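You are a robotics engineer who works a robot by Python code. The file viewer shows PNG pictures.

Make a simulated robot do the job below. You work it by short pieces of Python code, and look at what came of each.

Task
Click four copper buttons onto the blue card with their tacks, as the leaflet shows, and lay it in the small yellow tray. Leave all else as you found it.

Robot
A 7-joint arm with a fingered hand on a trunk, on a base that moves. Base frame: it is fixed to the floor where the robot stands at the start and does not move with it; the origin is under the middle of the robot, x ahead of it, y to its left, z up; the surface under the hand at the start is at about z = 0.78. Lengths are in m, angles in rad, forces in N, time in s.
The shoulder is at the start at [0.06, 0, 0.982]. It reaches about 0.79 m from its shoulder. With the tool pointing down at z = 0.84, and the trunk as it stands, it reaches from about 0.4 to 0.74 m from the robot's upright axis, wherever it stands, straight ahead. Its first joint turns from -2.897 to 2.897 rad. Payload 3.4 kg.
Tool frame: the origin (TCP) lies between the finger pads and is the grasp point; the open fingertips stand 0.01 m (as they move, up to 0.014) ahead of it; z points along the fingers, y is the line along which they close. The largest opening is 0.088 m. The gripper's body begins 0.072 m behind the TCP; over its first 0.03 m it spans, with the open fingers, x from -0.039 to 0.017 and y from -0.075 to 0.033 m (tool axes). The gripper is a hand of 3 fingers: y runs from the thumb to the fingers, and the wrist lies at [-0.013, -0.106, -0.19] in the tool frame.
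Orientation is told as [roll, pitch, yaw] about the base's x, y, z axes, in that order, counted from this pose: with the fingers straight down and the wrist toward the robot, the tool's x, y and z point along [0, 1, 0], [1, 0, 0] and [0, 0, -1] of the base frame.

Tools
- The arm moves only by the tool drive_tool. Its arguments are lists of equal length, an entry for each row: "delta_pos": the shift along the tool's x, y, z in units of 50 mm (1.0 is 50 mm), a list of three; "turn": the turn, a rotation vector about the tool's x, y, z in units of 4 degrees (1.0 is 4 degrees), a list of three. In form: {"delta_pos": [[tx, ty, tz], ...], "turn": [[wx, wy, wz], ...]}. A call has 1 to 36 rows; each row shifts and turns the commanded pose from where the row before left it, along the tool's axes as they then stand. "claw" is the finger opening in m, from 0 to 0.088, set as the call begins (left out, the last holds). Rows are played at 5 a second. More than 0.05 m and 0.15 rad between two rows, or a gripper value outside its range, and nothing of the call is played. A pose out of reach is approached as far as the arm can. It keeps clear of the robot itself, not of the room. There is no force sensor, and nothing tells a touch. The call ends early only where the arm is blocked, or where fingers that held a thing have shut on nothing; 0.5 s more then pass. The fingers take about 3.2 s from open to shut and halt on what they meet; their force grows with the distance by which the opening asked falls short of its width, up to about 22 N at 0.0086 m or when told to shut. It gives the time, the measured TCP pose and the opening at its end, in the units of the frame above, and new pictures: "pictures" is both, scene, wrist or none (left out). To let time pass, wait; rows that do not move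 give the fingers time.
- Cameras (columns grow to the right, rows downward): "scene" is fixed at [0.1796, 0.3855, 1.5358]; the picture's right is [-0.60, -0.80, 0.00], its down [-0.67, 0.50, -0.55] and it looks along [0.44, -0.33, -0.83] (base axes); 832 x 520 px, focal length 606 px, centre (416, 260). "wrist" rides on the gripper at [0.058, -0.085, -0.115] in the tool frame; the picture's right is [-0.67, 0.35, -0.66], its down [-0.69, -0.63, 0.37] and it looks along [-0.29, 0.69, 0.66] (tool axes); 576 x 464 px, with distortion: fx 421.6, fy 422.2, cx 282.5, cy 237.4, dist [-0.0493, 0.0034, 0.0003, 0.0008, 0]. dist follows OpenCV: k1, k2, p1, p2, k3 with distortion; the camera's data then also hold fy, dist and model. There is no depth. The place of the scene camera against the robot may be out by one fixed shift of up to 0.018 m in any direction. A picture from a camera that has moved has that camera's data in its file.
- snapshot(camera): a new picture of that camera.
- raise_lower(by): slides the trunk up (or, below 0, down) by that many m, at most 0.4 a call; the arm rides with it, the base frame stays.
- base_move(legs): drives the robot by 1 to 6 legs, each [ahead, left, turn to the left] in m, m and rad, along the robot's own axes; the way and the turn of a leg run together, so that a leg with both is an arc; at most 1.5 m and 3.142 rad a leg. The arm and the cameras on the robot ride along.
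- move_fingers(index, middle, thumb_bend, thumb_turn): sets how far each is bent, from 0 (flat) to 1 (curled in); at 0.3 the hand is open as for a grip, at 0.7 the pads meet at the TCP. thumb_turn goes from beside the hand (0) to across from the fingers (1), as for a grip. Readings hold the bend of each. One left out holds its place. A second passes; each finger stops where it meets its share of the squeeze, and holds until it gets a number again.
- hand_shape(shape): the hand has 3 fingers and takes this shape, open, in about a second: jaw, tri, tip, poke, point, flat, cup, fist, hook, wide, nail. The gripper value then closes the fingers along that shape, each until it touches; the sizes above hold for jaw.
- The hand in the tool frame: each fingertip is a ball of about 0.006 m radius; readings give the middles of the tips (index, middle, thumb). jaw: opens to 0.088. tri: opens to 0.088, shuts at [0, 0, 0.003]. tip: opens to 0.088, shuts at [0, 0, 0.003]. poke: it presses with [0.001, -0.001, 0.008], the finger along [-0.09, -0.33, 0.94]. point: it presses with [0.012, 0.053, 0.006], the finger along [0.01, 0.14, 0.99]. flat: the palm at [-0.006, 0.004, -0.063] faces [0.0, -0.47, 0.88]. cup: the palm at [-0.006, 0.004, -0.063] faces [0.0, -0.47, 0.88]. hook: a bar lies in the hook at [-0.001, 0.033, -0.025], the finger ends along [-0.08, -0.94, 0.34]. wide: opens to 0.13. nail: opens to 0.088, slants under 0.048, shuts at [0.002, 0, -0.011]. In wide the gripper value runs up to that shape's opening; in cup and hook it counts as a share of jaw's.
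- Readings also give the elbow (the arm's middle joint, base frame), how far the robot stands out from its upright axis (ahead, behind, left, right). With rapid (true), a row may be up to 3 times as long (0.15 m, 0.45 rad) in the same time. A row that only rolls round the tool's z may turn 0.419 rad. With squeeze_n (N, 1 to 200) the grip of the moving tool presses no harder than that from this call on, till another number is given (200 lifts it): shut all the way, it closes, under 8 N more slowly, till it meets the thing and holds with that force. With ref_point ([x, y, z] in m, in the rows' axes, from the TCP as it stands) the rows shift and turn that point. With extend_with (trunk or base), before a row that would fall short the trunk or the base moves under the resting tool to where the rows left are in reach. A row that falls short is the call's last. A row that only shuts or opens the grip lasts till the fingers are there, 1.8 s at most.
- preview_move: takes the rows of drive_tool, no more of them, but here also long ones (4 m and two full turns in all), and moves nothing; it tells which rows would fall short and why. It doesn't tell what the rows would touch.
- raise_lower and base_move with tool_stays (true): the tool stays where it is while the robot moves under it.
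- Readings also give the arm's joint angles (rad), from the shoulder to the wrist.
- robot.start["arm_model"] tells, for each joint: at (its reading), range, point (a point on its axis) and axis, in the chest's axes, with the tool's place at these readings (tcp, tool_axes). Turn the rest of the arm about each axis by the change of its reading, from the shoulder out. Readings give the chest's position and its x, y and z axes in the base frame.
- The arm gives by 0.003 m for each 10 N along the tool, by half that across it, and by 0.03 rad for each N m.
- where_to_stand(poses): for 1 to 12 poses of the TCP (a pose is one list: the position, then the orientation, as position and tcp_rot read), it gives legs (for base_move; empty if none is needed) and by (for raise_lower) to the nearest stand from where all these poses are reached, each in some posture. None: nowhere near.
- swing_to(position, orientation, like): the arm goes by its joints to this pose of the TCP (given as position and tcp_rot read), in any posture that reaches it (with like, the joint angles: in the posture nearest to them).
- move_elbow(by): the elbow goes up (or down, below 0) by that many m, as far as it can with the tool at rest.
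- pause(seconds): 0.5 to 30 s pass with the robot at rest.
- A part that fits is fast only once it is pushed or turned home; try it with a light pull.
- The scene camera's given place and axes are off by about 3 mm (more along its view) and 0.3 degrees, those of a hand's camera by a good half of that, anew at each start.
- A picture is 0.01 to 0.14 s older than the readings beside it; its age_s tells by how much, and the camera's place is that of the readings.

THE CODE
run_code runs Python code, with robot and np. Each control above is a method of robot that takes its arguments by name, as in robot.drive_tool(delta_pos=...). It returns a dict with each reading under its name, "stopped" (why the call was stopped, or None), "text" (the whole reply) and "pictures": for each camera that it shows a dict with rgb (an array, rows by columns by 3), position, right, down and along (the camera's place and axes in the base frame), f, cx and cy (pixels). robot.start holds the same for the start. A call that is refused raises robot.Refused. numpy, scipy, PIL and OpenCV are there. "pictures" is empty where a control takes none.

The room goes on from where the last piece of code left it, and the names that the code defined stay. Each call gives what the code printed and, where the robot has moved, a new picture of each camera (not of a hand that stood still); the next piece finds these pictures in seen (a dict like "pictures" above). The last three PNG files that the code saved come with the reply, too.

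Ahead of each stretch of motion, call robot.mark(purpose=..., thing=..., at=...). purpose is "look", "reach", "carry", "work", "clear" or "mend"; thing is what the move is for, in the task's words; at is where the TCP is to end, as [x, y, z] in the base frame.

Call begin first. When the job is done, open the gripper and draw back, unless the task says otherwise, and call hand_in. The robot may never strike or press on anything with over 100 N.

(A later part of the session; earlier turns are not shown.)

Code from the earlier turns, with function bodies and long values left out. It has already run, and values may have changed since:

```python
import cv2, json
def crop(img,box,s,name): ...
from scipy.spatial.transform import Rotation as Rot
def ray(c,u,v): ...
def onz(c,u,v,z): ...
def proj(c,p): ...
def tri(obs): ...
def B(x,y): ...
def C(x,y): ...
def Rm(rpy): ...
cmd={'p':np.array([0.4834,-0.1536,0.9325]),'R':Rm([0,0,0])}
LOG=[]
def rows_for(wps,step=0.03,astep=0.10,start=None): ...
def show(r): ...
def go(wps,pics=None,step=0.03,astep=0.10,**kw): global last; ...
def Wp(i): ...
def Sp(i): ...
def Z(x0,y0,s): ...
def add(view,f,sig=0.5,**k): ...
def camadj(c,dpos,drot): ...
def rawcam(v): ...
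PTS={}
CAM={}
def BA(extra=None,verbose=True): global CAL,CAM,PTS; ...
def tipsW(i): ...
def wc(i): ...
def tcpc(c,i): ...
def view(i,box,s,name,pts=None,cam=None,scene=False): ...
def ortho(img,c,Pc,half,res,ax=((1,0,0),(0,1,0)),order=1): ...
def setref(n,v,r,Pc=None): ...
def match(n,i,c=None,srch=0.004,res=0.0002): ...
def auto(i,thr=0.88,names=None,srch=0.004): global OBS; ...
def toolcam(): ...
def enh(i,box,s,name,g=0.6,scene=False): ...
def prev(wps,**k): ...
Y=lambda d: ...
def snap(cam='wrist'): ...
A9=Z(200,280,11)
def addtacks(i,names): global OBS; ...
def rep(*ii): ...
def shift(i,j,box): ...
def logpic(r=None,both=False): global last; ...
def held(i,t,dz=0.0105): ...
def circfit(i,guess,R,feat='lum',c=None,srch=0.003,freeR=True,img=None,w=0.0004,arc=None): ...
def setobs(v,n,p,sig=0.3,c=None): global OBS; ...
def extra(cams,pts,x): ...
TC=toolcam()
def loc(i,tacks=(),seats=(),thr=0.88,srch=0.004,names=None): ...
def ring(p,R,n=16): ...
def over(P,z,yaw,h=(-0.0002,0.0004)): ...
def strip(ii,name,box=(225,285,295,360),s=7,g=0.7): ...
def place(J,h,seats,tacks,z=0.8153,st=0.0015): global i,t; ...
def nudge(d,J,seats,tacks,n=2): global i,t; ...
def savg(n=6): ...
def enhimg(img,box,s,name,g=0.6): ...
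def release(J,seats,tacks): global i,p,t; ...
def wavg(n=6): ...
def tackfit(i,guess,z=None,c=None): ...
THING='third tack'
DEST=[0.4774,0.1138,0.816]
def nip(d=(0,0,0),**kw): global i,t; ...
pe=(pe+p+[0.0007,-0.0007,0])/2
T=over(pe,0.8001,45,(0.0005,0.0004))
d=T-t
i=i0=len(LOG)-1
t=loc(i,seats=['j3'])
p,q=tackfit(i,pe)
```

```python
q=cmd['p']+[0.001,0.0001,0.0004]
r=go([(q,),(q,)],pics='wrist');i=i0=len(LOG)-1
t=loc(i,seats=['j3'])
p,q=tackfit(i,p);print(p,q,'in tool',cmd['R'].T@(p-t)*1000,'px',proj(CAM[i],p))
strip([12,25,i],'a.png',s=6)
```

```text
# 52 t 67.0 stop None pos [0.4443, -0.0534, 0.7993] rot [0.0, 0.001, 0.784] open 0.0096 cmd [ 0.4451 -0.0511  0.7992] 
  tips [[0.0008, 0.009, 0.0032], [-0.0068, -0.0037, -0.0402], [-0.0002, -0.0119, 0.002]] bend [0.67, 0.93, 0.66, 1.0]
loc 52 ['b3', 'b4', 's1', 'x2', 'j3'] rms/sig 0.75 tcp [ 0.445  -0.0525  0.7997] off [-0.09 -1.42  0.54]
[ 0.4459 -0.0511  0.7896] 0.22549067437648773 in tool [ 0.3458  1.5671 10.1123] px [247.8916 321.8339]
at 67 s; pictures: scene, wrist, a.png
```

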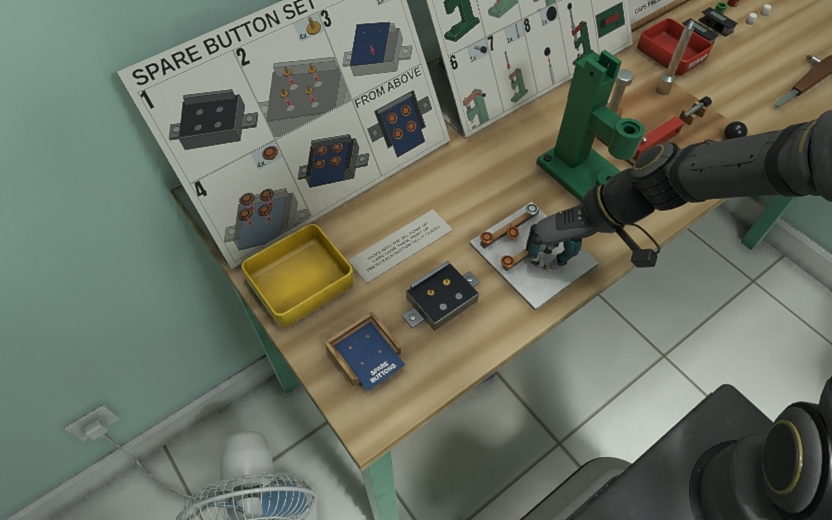

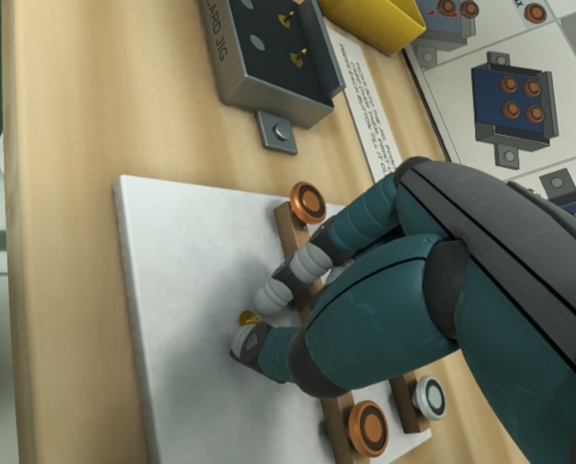

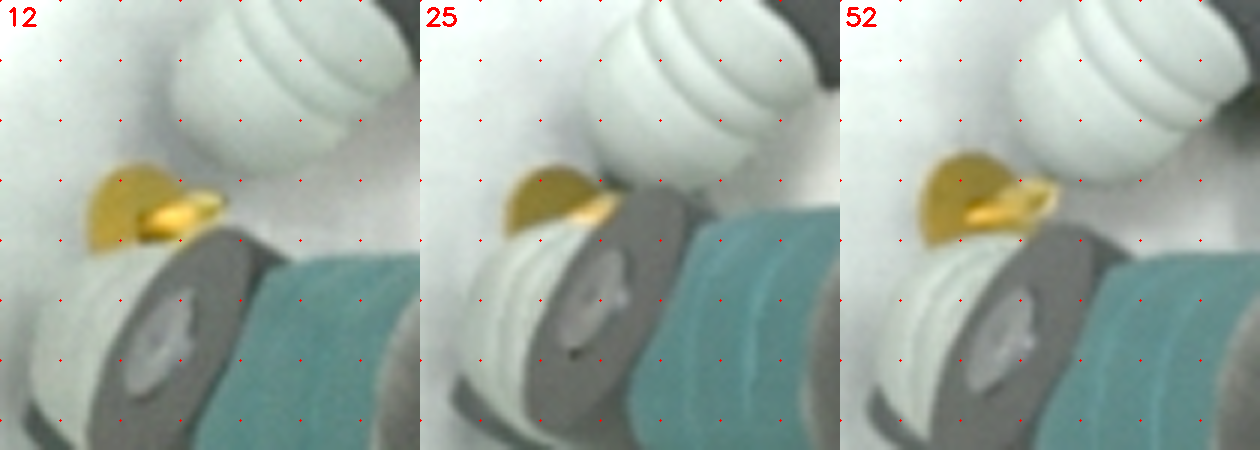

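```python
def nip(d=(0,0,0),claw=0.003,tb=0.716,**kw):
    global i,t
    go([(cmd['p']+np.array(d)/1000,)],claw=claw,pics='wrist',**kw);i0=len(LOG)-1
    r=robot.move_fingers(thumb_bend=tb); i1=logpic(r); loc(i1,seats=['j3'])
    robot.mark(purpose='carry',thing=THING,at=DEST)
    go([(cmd['p']+[0,0,0.005],)],step=0.0025,pics='wrist');i=len(LOG)-1
    t=loc(i,seats=['j3']);print(held(i,t))
    strip([i0,i1,i],'a.png',s=6)
nip()
```

```text
# 53 t 68.4 stop None pos [0.4444, -0.0535, 0.7993] rot [-0.002, 0.001, 0.784] open 0.0053 cmd [ 0.4451 -0.0511  0.7992] 
  tips [[0.0011, 0.0066, 0.0034], [-0.0068, -0.0037, -0.0402], [-0.0006, -0.0079, 0.0016]] bend [0.69, 0.93, 0.67, 1.0]
# 54 t 69.4 stop None pos [0.4444, -0.0535, 0.7994] rot [-0.002, 0.001, 0.784] open 0.0 cmd [ 0.4451 -0.0511  0.7992] 
  tips [[0.001, 0.005, 0.0029], [-0.0074, -0.0029, -0.0405], [-0.0006, -0.0079, 0.0016]] bend [0.7, 0.94, 0.68, 1.0]
loc 54 ['b3', 'b4', 's1', 'x2', 'j3'] rms/sig 0.77 tcp [ 0.4452 -0.0526  0.7999] off [ 0.13 -1.59  0.74]
# 55 t 70.2 stop None pos [0.4462, -0.0522, 0.8042] rot [-0.002, 0.001, 0.784] open 0.0 cmd [ 0.4451 -0.0511  0.8042] 
  tips [[0.001, 0.005, 0.0029], [-0.0074, -0.0029, -0.0405], [-0.0001, -0.0058, 0.0021]] bend [0.7, 0.94, 0.71, 1.0]
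loc 55 ['b3', 'b4', 's1', 'x2', 'j3'] rms/sig 0.81 tcp [ 0.4461 -0.0519  0.8052] off [ 1.02 -0.85  0.96]
(array([ 0.0029, -0.0034,  0.0105]), np.float64(0.26319530606269836))
at 70 s; pictures: scene, wrist, a.png
```

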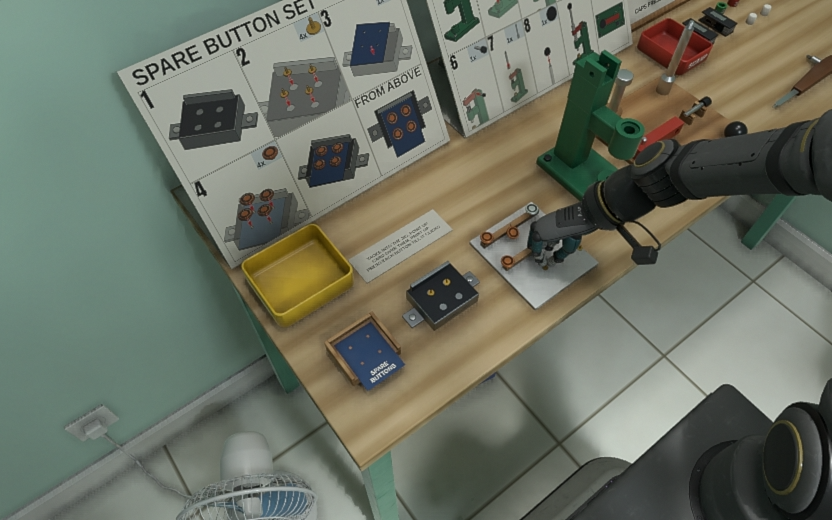

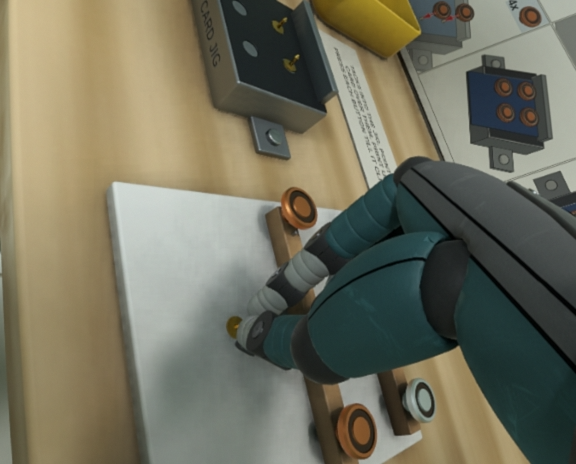

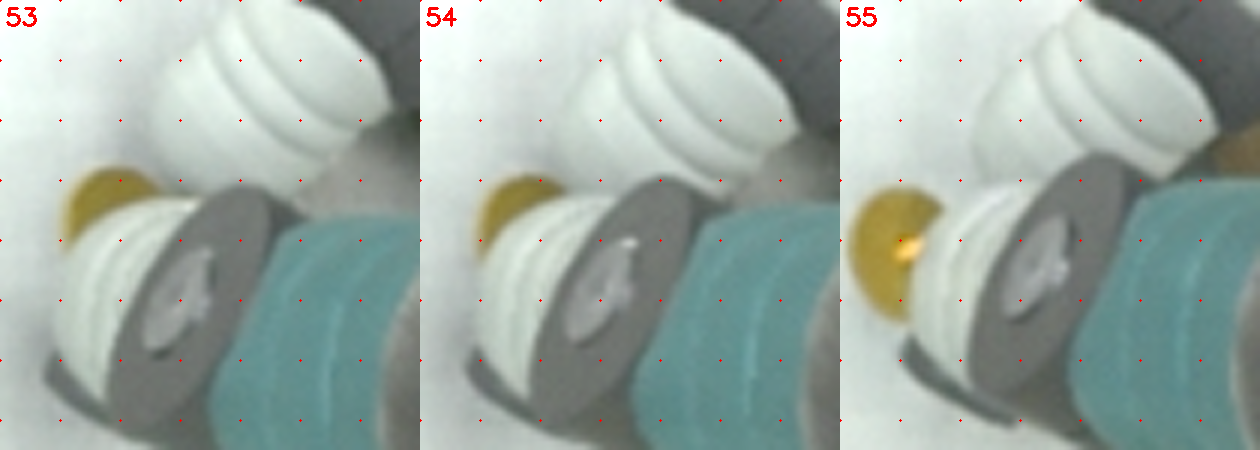

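```python
def tm(ref,j,box,w=14):
    a=Wp(ref)['rgb'].astype(np.float32).mean(2);b=Wp(j)['rgb'].astype(np.float32).mean(2)
    a=np.log(a+8);b=np.log(b+8)
    T=a[box[1]:box[3],box[0]:box[2]];I=b[box[1]-w:box[3]+w,box[0]-w:box[2]+w]
    M=cv2.matchTemplate(I,T,cv2.TM_CCOEFF_NORMED);y,x=np.unravel_index(M[1:-1,1:-1].argmax(),M[1:-1,1:-1].shape);y+=1;x+=1
    sub=lambda l,c_,r_:0.5*(l-r_)/(l-2*c_+r_)
    return np.array([x+sub(*M[y,x-1:x+2])-w,y+sub(*M[y-1:y+2,x])-w]),M[y,x]
def gap(j):
    si,qi=tm(9,j,(258,276,296,303));st,qt=tm(9,j,(226,336,242,356))
    pa=onz(TC,*(np.array(A9(722,272))+si*1.2),0.0032);pb=onz(TC,*(np.array(A9(592,630))+st),0.0022)
    f=LOG[j]['r']['fingertips']
    print(j,'index',np.round(pa[:2]*1000,1),'thumb',np.round(pb[:2]*1000,1),'dist %.1f'%(np.linalg.norm(pa-pb)*1000),'| read',f[0][1],f[2][1],'q %.2f %.2f'%(qi,qt))
    return np.linalg.norm(pa-pb)*1000,pa,pb
for j in (8,9,10,11,13,14,15,22,23,24,25,26,27,28,43,45,46,48,49,50,53,54,55): gap(j)
print(tackfit(55,p))
```

```text
8 index [1.7 8.5] thumb [-0.3 -9.9] dist 18.5 | read 0.0097 -0.0101 q 0.94 0.91
9 index [0.7 7.5] thumb [-0.4 -7.5] dist 15.0 | read 0.0072 -0.008 q 1.00 1.00
10 index [1.5 3.6] thumb [-0.9 -4.1] dist 8.1 | read 0.0042 -0.0039 q 0.93 0.91
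11 index [ 0.3 10.3] thumb [ -0.5 -11.4] dist 21.7 | read 0.0102 -0.0107 q 0.98 0.85
13 index [0.7 7.4] thumb [-0.5 -7.2] dist 14.7 | read 0.0069 -0.0062 q 0.98 0.83
14 index [0.7 6.4] thumb [-0.5 -6.5] dist 13.0 | read 0.0069 -0.0062 q 0.98 0.88
15 index [0.6 6.5] thumb [-0.5 -6.2] dist 12.8 | read 0.0069 -0.0063 q 0.97 0.93
22 index [1.  6.6] thumb [-0.2 -6.4] dist 13.1 | read 0.0067 -0.0057 q 0.98 0.81
23 index [0.6 7.1] thumb [-0.7 -6.7] dist 13.9 | read 0.0067 -0.006 q 0.98 0.79
24 index [0.8 6.9] thumb [-0.3 -8. ] dist 15.0 | read 0.0066 -0.0081 q 0.97 0.84
25 index [0.8 8.8] thumb [-0.1 -9.6] dist 18.4 | read 0.0092 -0.0087 q 0.98 0.81
26 index [0.8 6.2] thumb [-0.3 -8.5] dist 14.8 | read 0.007 -0.0082 q 0.97 0.81
27 index [0.8 6.3] thumb [-0.2 -5.6] dist 12.0 | read 0.007 -0.006 q 0.97 0.76
28 index [1.3 6.4] thumb [-0.7 -5.9] dist 12.5 | read 0.007 -0.006 q 0.96 0.83
43 index [0.5 8.6] thumb [-0.4 -8.5] dist 17.1 | read 0.0079 -0.0089 q 0.98 0.88
45 index [1. 5.] thumb [-0.7 -6.7] dist 11.8 | read 0.0056 -0.0073 q 0.98 0.87
46 index [0.9 4.4] thumb [-1.1 -6.2] dist 10.9 | read 0.0051 -0.0078 q 0.97 0.92
48 index [0.8 5.9] thumb [-0.5 -6.2] dist 12.2 | read 0.0061 -0.0057 q 0.97 0.89
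49 index [1.  5.3] thumb [-0.7 -4.9] dist 10.4 | read 0.0061 -0.0046 q 0.98 0.91
50 index [0.7 5.3] thumb [-0.6 -5.5] dist 10.9 | read 0.0051 -0.0056 q 0.97 0.90
53 index [1.2 6.8] thumb [-0.5 -7.9] dist 14.8 | read 0.0066 -0.0079 q 0.97 0.86
54 index [0.9 4.5] thumb [-0.4 -7.6] dist 12.2 | read 0.005 -0.0079 q 0.97 0.86
55 index [1.  4.2] thumb [-1.1 -6.1] dist 10.5 | read 0.005 -0.0058 q 0.97 0.91
(array([ 0.4447, -0.0515,  0.7896]), np.float64(0.25563108921051025))
at 70 s; pictures: none, as the robot has not moved
```

```python
p,q=tackfit(55,p)
T=over(p,0.8003,45,(-0.0001,0.0004));d=T-t;print(d)
robot.mark(purpose='mend',thing='third tack',at=T.tolist())
r=go([(cmd['p']+d,None,0.002),(cmd['p']+d,)],claw=0.007,pics='wrist')
i=i0=len(LOG)-1
t=loc(i,seats=['j3'])
p,q=tackfit(i,p);e=cmd['R'].T@(p-t)*1000;print(p,q,'in tool',e)
if abs(e[0]+0.1)<0.6 and 10.1<e[2]<11.0:
    go([(cmd['p'],)]*2,claw=0.002,pics='wrist');i=len(LOG)-1;gap(i)
strip([25,i0,i],'a.png',s=6)
```

```text
[-0.0018  0.0002 -0.0049]
# 56 t 71.2 stop None pos [0.4443, -0.0509, 0.7997] rot [-0.002, 0.001, 0.784] open 0.0079 cmd [ 0.4433 -0.0508  0.7993] 
  tips [[0.0006, 0.0091, 0.0026], [-0.0071, -0.0036, -0.0392], [0.0009, -0.0098, 0.0022]] bend [0.67, 0.93, 0.67, 1.0]
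loc 56 ['b3', 'b4', 's1', 'x2', 'j3'] rms/sig 0.71 tcp [ 0.4439 -0.0518  0.8004] off [ 0.6  -0.96  1.02]
[ 0.4445 -0.0515  0.7896] 0.1815830022096634 in tool [-0.2349  0.633  10.7388]
# 57 t 72.8 stop None pos [0.4441, -0.0506, 0.7995] rot [-0.002, 0.001, 0.784] open 0.0029 cmd [ 0.4433 -0.0508  0.7993] 
  tips [[0.001, 0.0057, 0.0029], [-0.0072, -0.004, -0.0396], [0.0, -0.0074, 0.0017]] bend [0.69, 0.93, 0.69, 1.0]
57 index [0.7 6.6] thumb [ 0.1 -6.8] dist 13.4 | read 0.0057 -0.0074 q 0.97 0.87
at 73 s; pictures: scene, wrist, a.png
```

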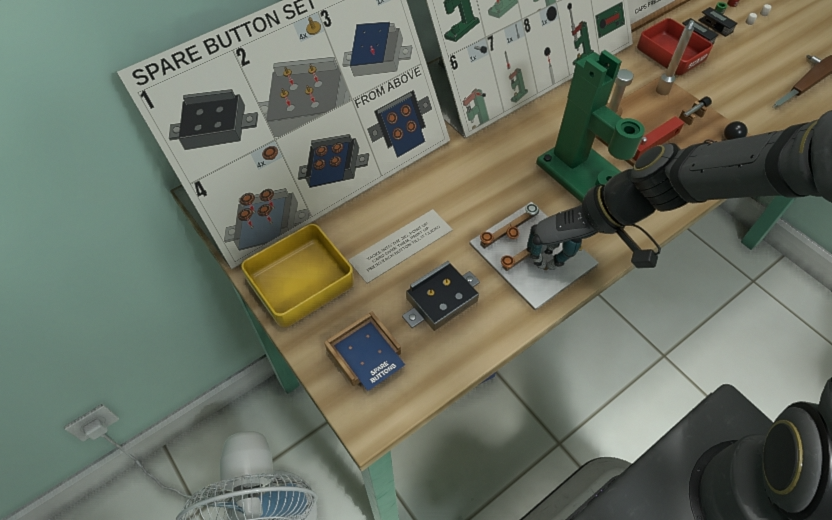

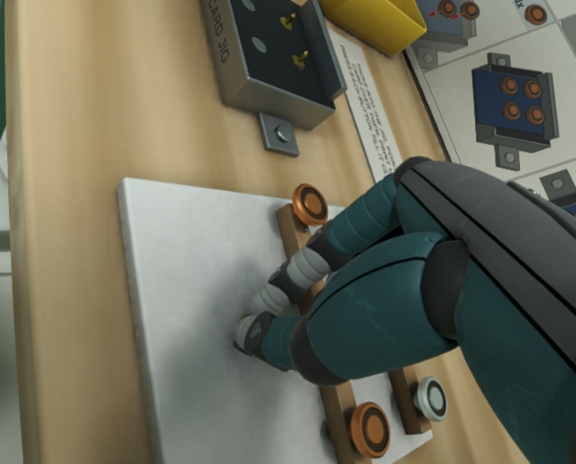

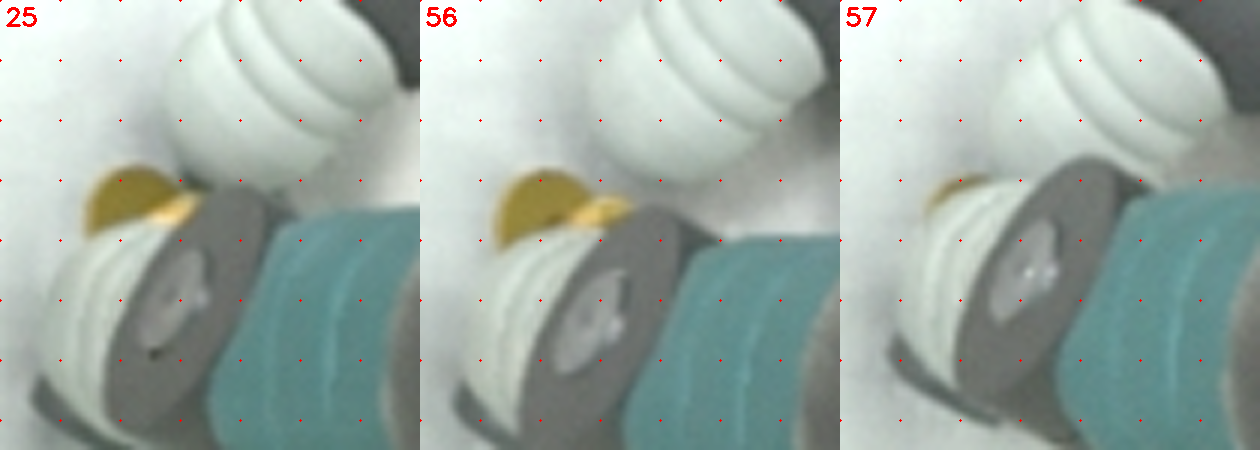

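```python
robot.mark(purpose='carry',thing=THING,at=DEST)
go([(cmd['p']+[0,0,0.005],)],step=0.0025,pics='wrist');i=len(LOG)-1
t=loc(i,seats=['j3']);print(held(i,t));gap(i)
strip([56,57,i],'a.png',s=6)
```

```text
# 58 t 73.8 stop None pos [0.445, -0.0529, 0.8049] rot [-0.002, 0.001, 0.784] open 0.0041 cmd [ 0.4433 -0.0508  0.8043] 
  tips [[0.001, 0.0057, 0.0029], [-0.0072, -0.004, -0.0396], [0.0, -0.0074, 0.0017]] bend [0.7, 0.93, 0.68, 1.0]
loc 58 ['b3', 'b4', 's1', 'x2', 'j3'] rms/sig 0.66 tcp [ 0.4441 -0.0516  0.8056] off [ 0.74 -0.79  1.28]
(array([ 0.001 , -0.0033,  0.0105]), np.float64(0.10170657187700272))
58 index [1.  6.5] thumb [-0.1 -7. ] dist 13.6 | read 0.0057 -0.0074 q 0.97 0.91
at 74 s; pictures: scene, wrist, a.png
```

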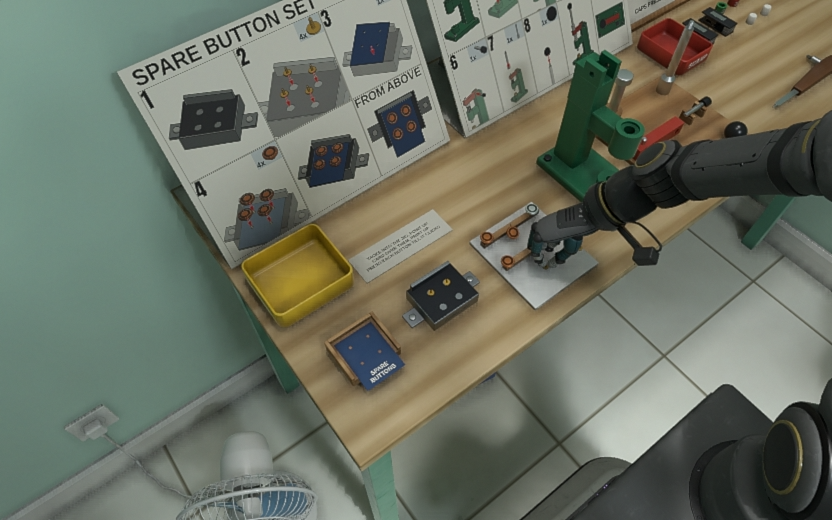

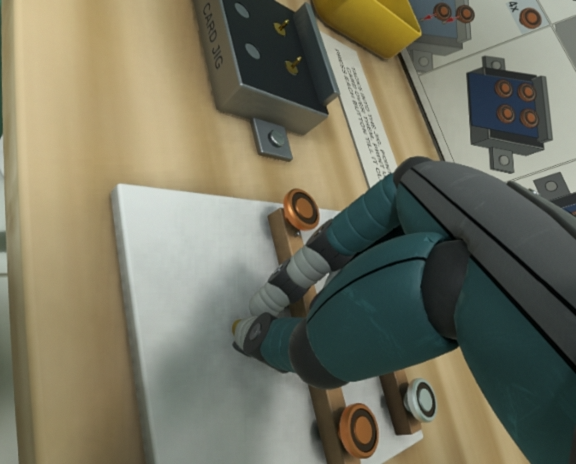

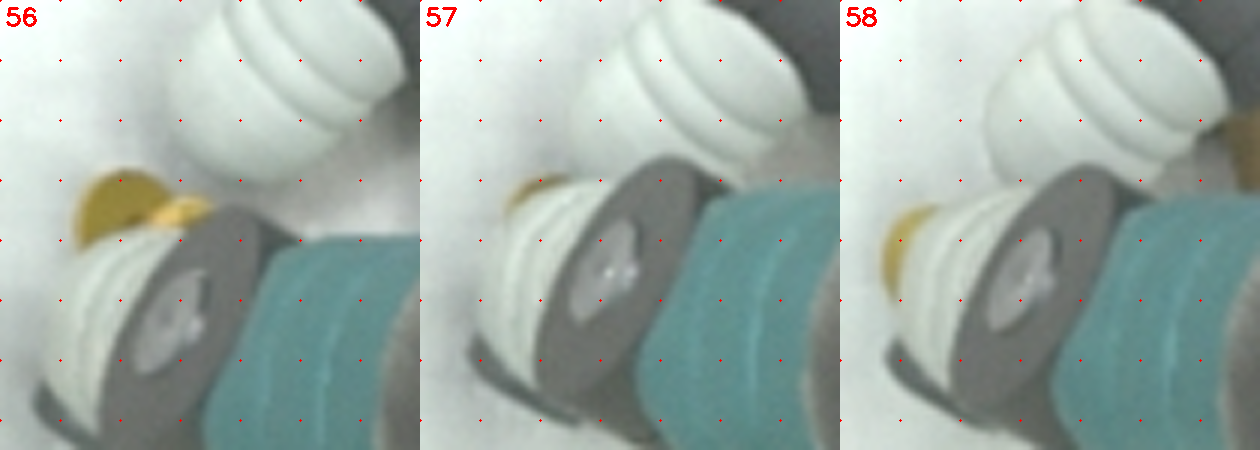

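```python
robot.mark(purpose='mend',thing='third tack',at=T.tolist())
r=robot.move_fingers(thumb_bend=0.708);i=logpic(r);gap(i)
t=loc(i,seats=['j3']);pe,q=tackfit(i,p);print(pe,q,p)
strip([15,58,i],'a.png',s=6)
```

```text
# 59 t 74.7 stop None pos [0.4448, -0.0527, 0.8048] rot [-0.002, 0.001, 0.784] open 0.0 cmd [ 0.4433 -0.0508  0.8043] 
  tips [[0.0017, 0.0064, 0.0036], [-0.0072, -0.004, -0.0396], [0.0, -0.0074, 0.0017]] bend [0.69, 0.93, 0.68, 1.0]
59 index [1.  7.6] thumb [-0.3 -6.2] dist 13.8 | read 0.0064 -0.0074 q 0.97 0.92
loc 59 ['b3', 'b4', 's1', 'x2', 'j3'] rms/sig 0.66 tcp [ 0.444  -0.0514  0.8057] off [ 0.61 -0.62  1.38]
[ 0.4452 -0.0523  0.7896] 0.079313725233078 [ 0.4445 -0.0515  0.7896]
at 75 s; pictures: scene, wrist, a.png
```

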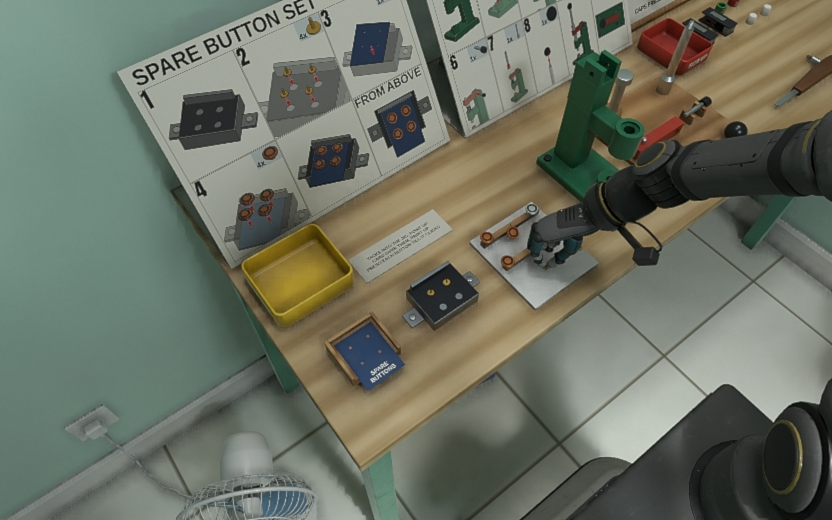

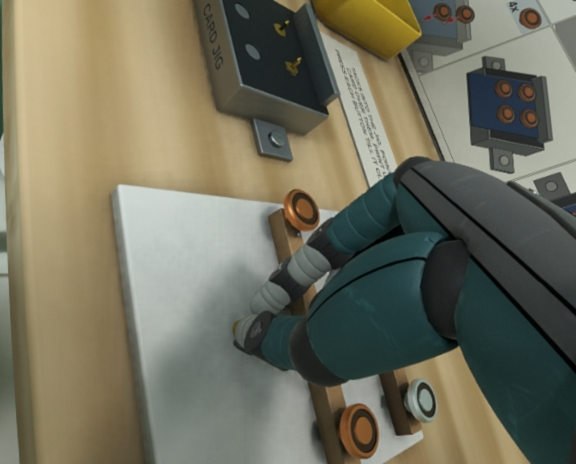

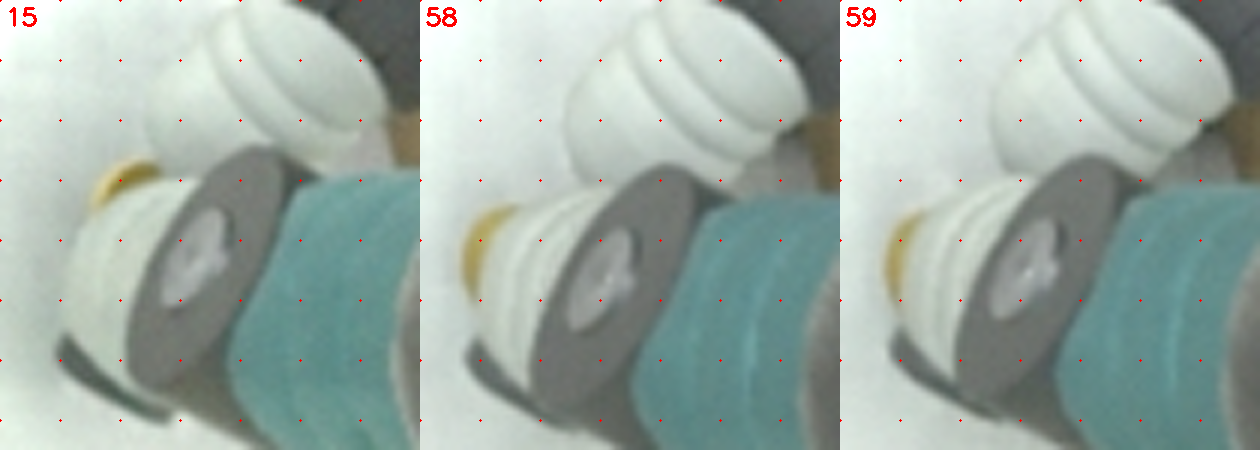

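```python
r=robot.move_fingers(thumb_bend=0.718);i=logpic(r);gap(i)
pe,q=tackfit(58,p);print(pe,q,p)
strip([15,28,i],'a.png',s=6)
```

```text
# 60 t 75.6 stop None pos [0.4448, -0.0527, 0.8048] rot [-0.002, 0.001, 0.784] open 0.0 cmd [ 0.4433 -0.0508  0.8043] 
  tips [[0.0017, 0.0064, 0.0036], [-0.0072, -0.004, -0.0396], [0.0011, -0.0046, 0.0023]] bend [0.69, 0.93, 0.71, 1.0]
60 index [1.  7.6] thumb [ 0.1 -4.7] dist 12.4 | read 0.0064 -0.0046 q 0.97 0.89
[ 0.4452 -0.0524  0.7896] 0.10377754271030426 [ 0.4445 -0.0515  0.7896]
at 76 s; pictures: scene, wrist, a.png
```

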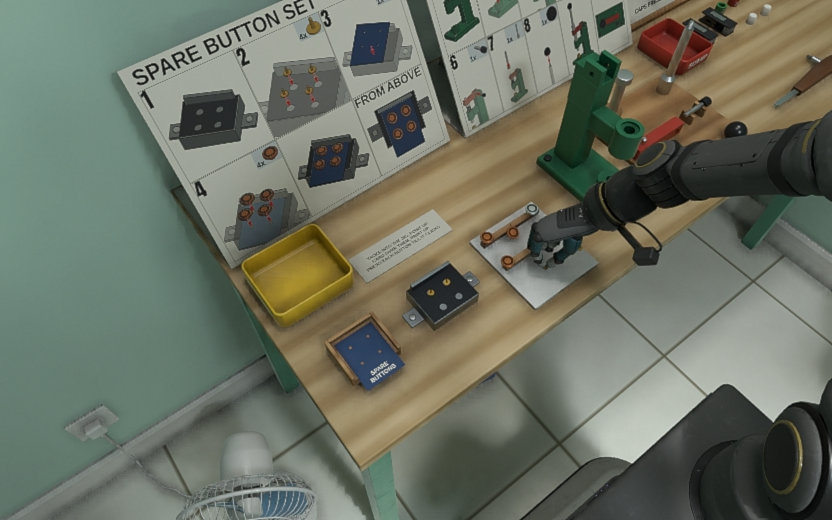

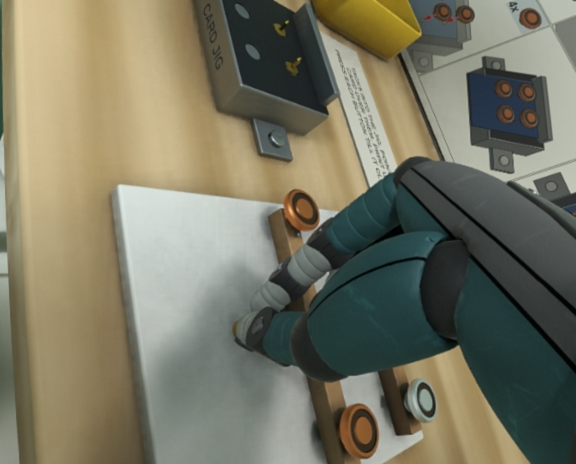

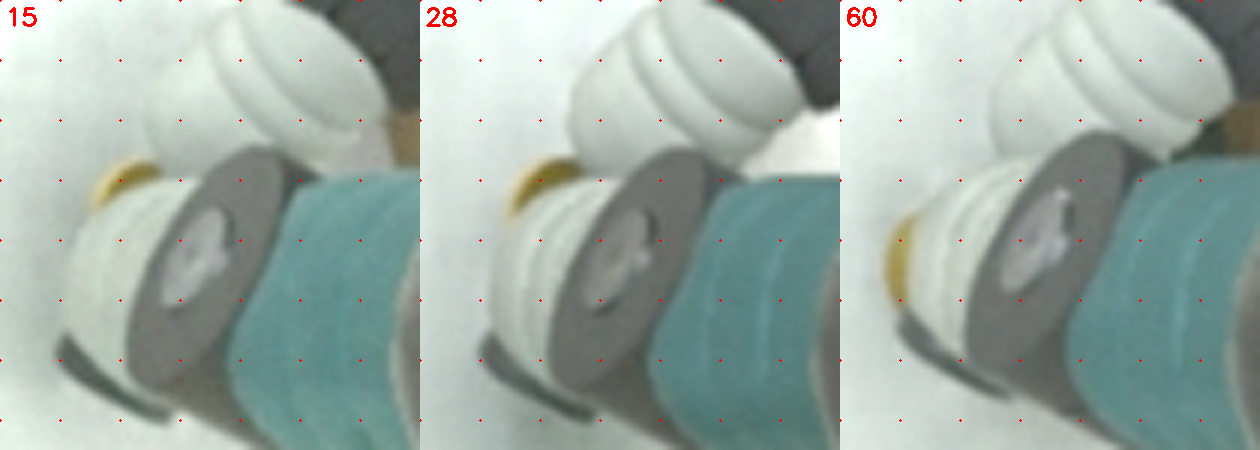

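```python
p=np.array([0.4451,-0.0523,0.7896])
RP=Rm(Y(45))@Rot.from_rotvec([np.radians(-3),0,0]).as_matrix()
R45=Rm(Y(45))
T=over(p,0.8045,45,(0.0,0.0022));d=T-t;print(d)
r=go([(cmd['p']+d,RP),(cmd['p']+d,RP)],pics='wrist');i=len(LOG)-1
t=loc(i,seats=['j3']);pe,q=tackfit(i,p);print(pe,q,'rel',R45.T@(p-t)*1000);gap(i)
strip([60,i],'a.png',s=6)
```

```text
[-0.0004 -0.0024 -0.0012]
# 61 t 76.5 stop None pos [0.4433, -0.0533, 0.8022] rot [0.001, -0.05, 0.783] open 0.0 cmd [ 0.4429 -0.0532  0.8031] 
  tips [[0.0017, 0.0064, 0.0036], [-0.0072, -0.004, -0.0396], [0.0011, -0.0046, 0.0023]] bend [0.69, 0.93, 0.71, 1.0]
loc 61 ['b3', 'b4', 's1', 'x2', 'j3'] rms/sig 0.79 tcp [ 0.4431 -0.053   0.8039] off [0.21 0.24 0.77]
[ 0.4452 -0.0525  0.7896] 0.0752132460474968 rel [-0.8893  1.8722 14.2933]
61 index [1.  7.7] thumb [ 0.1 -4.7] dist 12.5 | read 0.0064 -0.0046 q 0.97 0.92
at 76 s; pictures: scene, wrist, a.png
```

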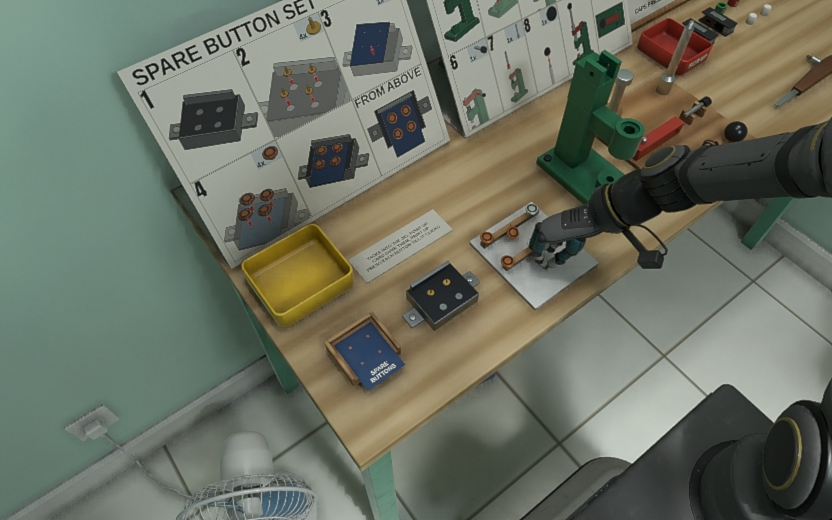

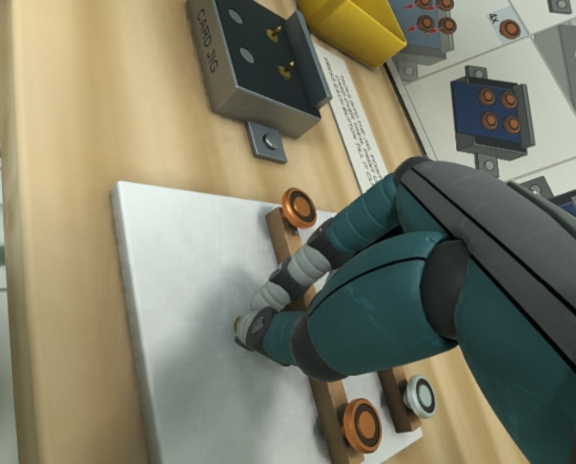

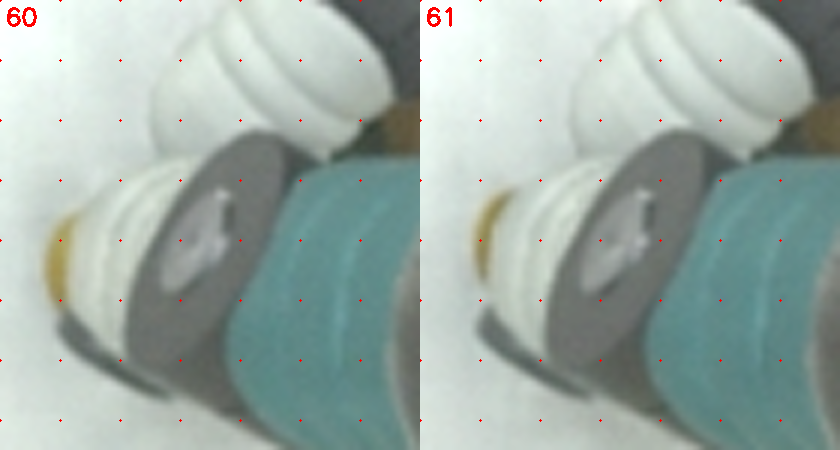

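```python
p=np.array([0.44515,-0.0524,0.7896])
q=cmd['p']+[0.0004,-0.00095,0]
r=go([(q,),(q,)],pics='wrist');i=i0=len(LOG)-1
t=loc(i,seats=['j3']);e=R45.T@(p-t)*1000;print('rel',e)
if abs(e[0])<0.55 and abs(e[1]-2.2)<0.9:
    r=go([(cmd['p']+[0,0,0.7993-t[2]],)],step=0.0016,pics='wrist');i=len(LOG)-1
    t=loc(i,seats=['j3']);print('rel',R45.T@(p-t)*1000,tackfit(i,p));gap(i)
strip([27,i0,i],'a.png',s=6)
```

```text
# 62 t 77.0 stop None pos [0.4442, -0.0549, 0.8027] rot [0.001, -0.05, 0.783] open 0.0 cmd [ 0.4433 -0.0542  0.8031] 
  tips [[0.0017, 0.0064, 0.0036], [-0.0072, -0.004, -0.0396], [0.0011, -0.0046, 0.0023]] bend [0.69, 0.93, 0.71, 1.0]
loc 62 ['b3', 'b4', 's1', 'x2', 'j3'] rms/sig 0.8 tcp [ 0.443  -0.0541  0.8038] off [-0.32  0.11  0.67]
rel [-0.3231  2.6943 14.1896]
# 63 t 78.2 stop None pos [0.4433, -0.0553, 0.7989] rot [0.001, -0.05, 0.783] open 0.0 cmd [ 0.4433 -0.0542  0.7986] 
  tips [[0.0004, 0.0078, 0.0035], [-0.0072, -0.004, -0.0396], [0.0011, -0.0046, 0.0023]] bend [0.68, 0.93, 0.71, 1.0]
loc 63 ['b4', 's1', 'x2', 'j3'] rms/sig 0.86 tcp [ 0.4432 -0.0552  0.7993] off [-0.1  -1.02  0.72]
rel [0.628  3.3338 9.7471] (array([ 0.4451, -0.0539,  0.7896]), np.float64(0.021547742187976837))
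63 index [0.9 8.2] thumb [-0. -5.] dist 13.3 | read 0.0078 -0.0046 q 0.97 0.79
at 78 s; pictures: scene, wrist, a.png
```

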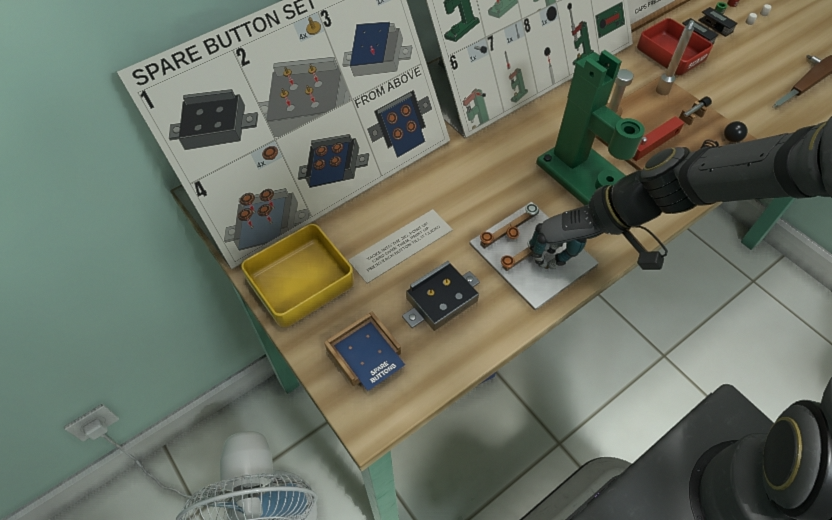

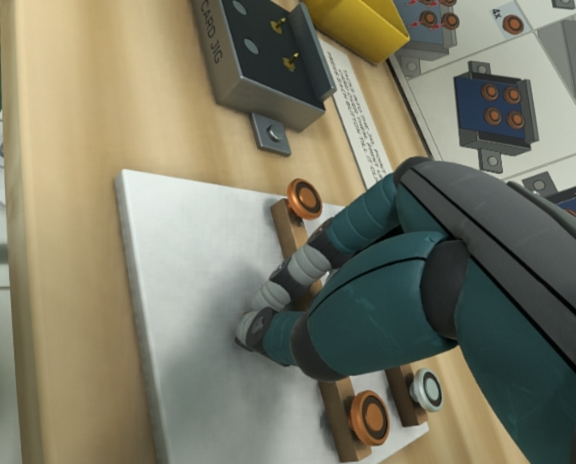

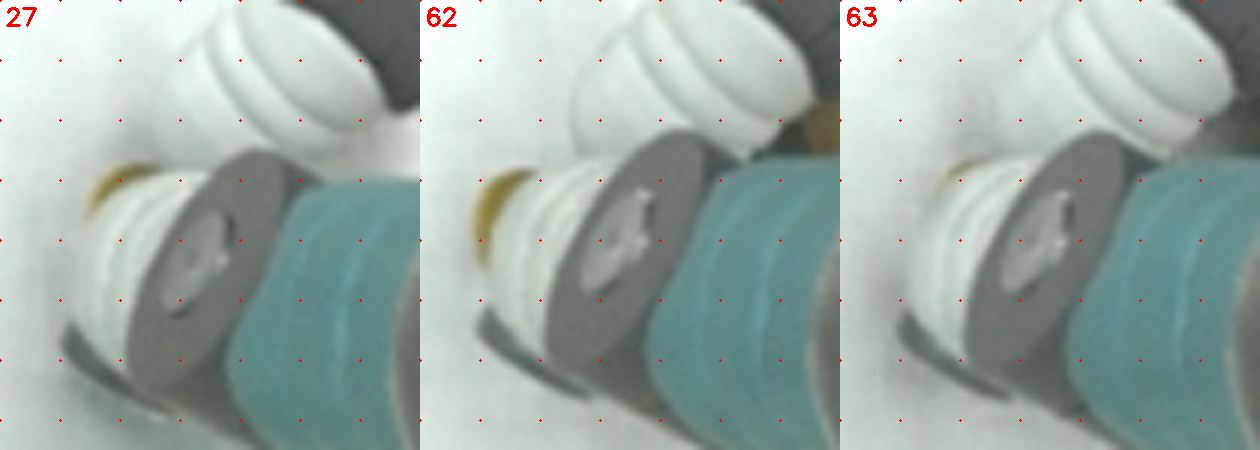

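```python
robot.mark(purpose='carry',thing=THING,at=DEST)
go([(cmd['p']+[0,0,0.005],)],step=0.0025,pics='both');i=len(LOG)-1
t=loc(i,seats=['j3']);print(held(i,t));gap(i)
strip([62,63,i],'a.png',s=6)
enh(i,(520,235,580,295),14,'c.png',scene=True)
```

```text
# 64 t 79.0 stop None pos [0.4433, -0.0555, 0.8035] rot [0.001, -0.05, 0.783] open 0.0 cmd [ 0.4433 -0.0542  0.8036] 
  tips [[0.0004, 0.0078, 0.0035], [-0.0072, -0.004, -0.0396], [0.0001, -0.0051, 0.0022]] bend [0.68, 0.93, 0.71, 1.0]
loc 64 ['b3', 'b4', 's1', 'x2', 'j3'] rms/sig 0.9 tcp [ 0.4426 -0.0543  0.8044] off [-0.78 -0.13  0.75]
(array([-0.001 ,  0.0013,  0.0105]), np.float64(0.03477500379085541))
64 index [0.9 8.1] thumb [-0.5 -5.2] dist 13.5 | read 0.0078 -0.0051 q 0.97 0.91
at 79 s; pictures: scene, wrist, a.png, c.png
```

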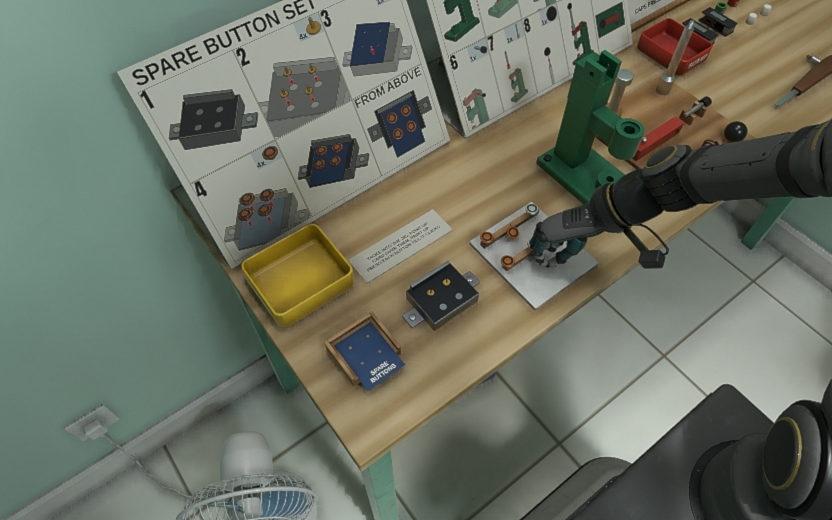

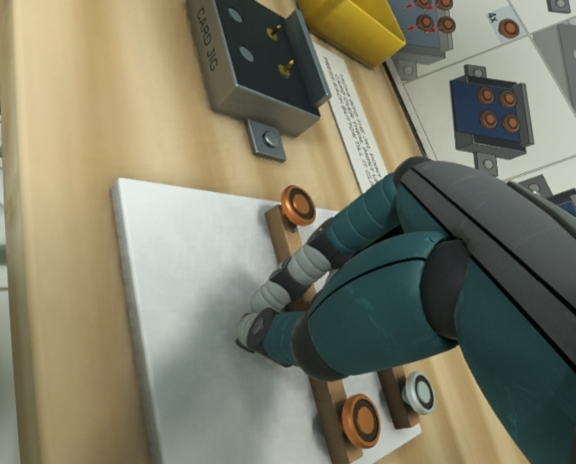

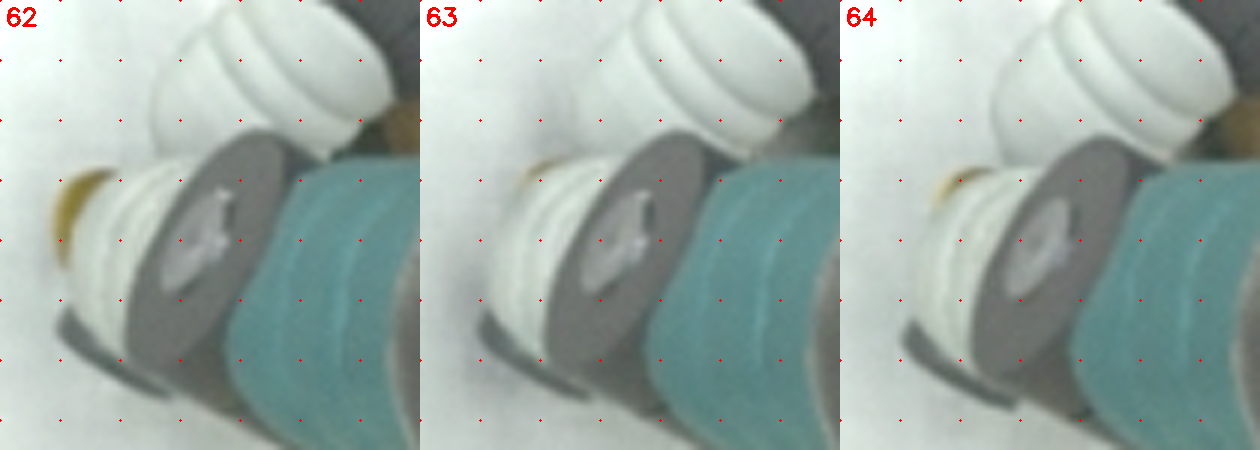

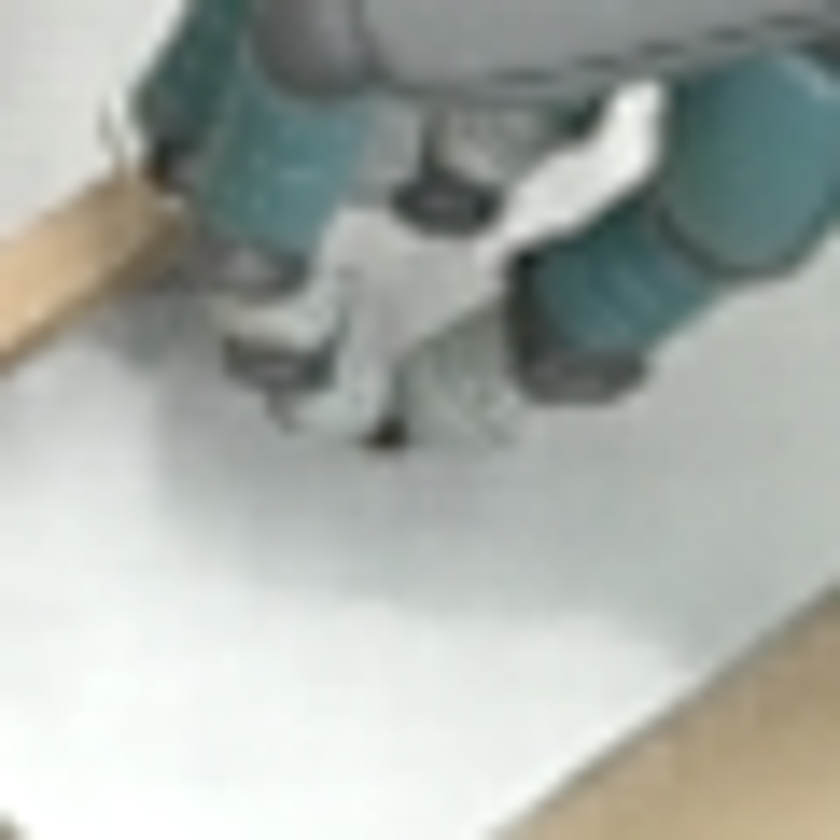

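```python
OFFJ=np.array([0.0003,-0.0006,0.0007])
J=PTS['j4'];T=over(J,0.8175,45,(-0.0008,0.0018))
r=go([(cmd['p']+[0,0,0.008],None,0.008),(cmd['p']+[0.001,0.012,0.022],None,0.02),([0.447,0.02,0.83],None,0.03),([0.466,0.098,0.827],None,0.03),(T-OFFJ,None,0.01)],pics='both')
i=len(LOG)-1
HN=['h1','h2','h3','h4','scr2']
t=loc(i,seats=['j3'],names=HN,srch=0.005);print(held(i,t),R45.T@(J-t)*1000);gap(i)
strip([16,64,i],'a.png',s=6)
enh(i,(415,270,470,325),16,'c.png',scene=True)
```

```text
# 65 t 81.6 stop None pos [0.4759, 0.1137, 0.8154] rot [0.001, -0.05, 0.783] open 0.0 cmd [0.4753 0.1137 0.8168] 
  tips [[0.0016, 0.007, 0.0036], [-0.0072, -0.004, -0.0396], [0.0001, -0.0051, 0.0022]] bend [0.69, 0.93, 0.71, 1.0]
loc 65 ['h1', 'h2', 'h3', 'h4', 'scr2', 'j3'] rms/sig 0.41 tcp [0.4755 0.1138 0.8171] off [0.23 0.02 0.29]
(array([-0.0018,  0.0029,  0.0106]), np.float64(0.04538271203637123)) [-1.2891  1.4138 13.2485]
65 index [-2.2  8. ] thumb [ 5.4 -8.7] dist 18.3 | read 0.007 -0.0051 q 0.80 0.47
at 82 s; pictures: scene, wrist, a.png, c.png
```

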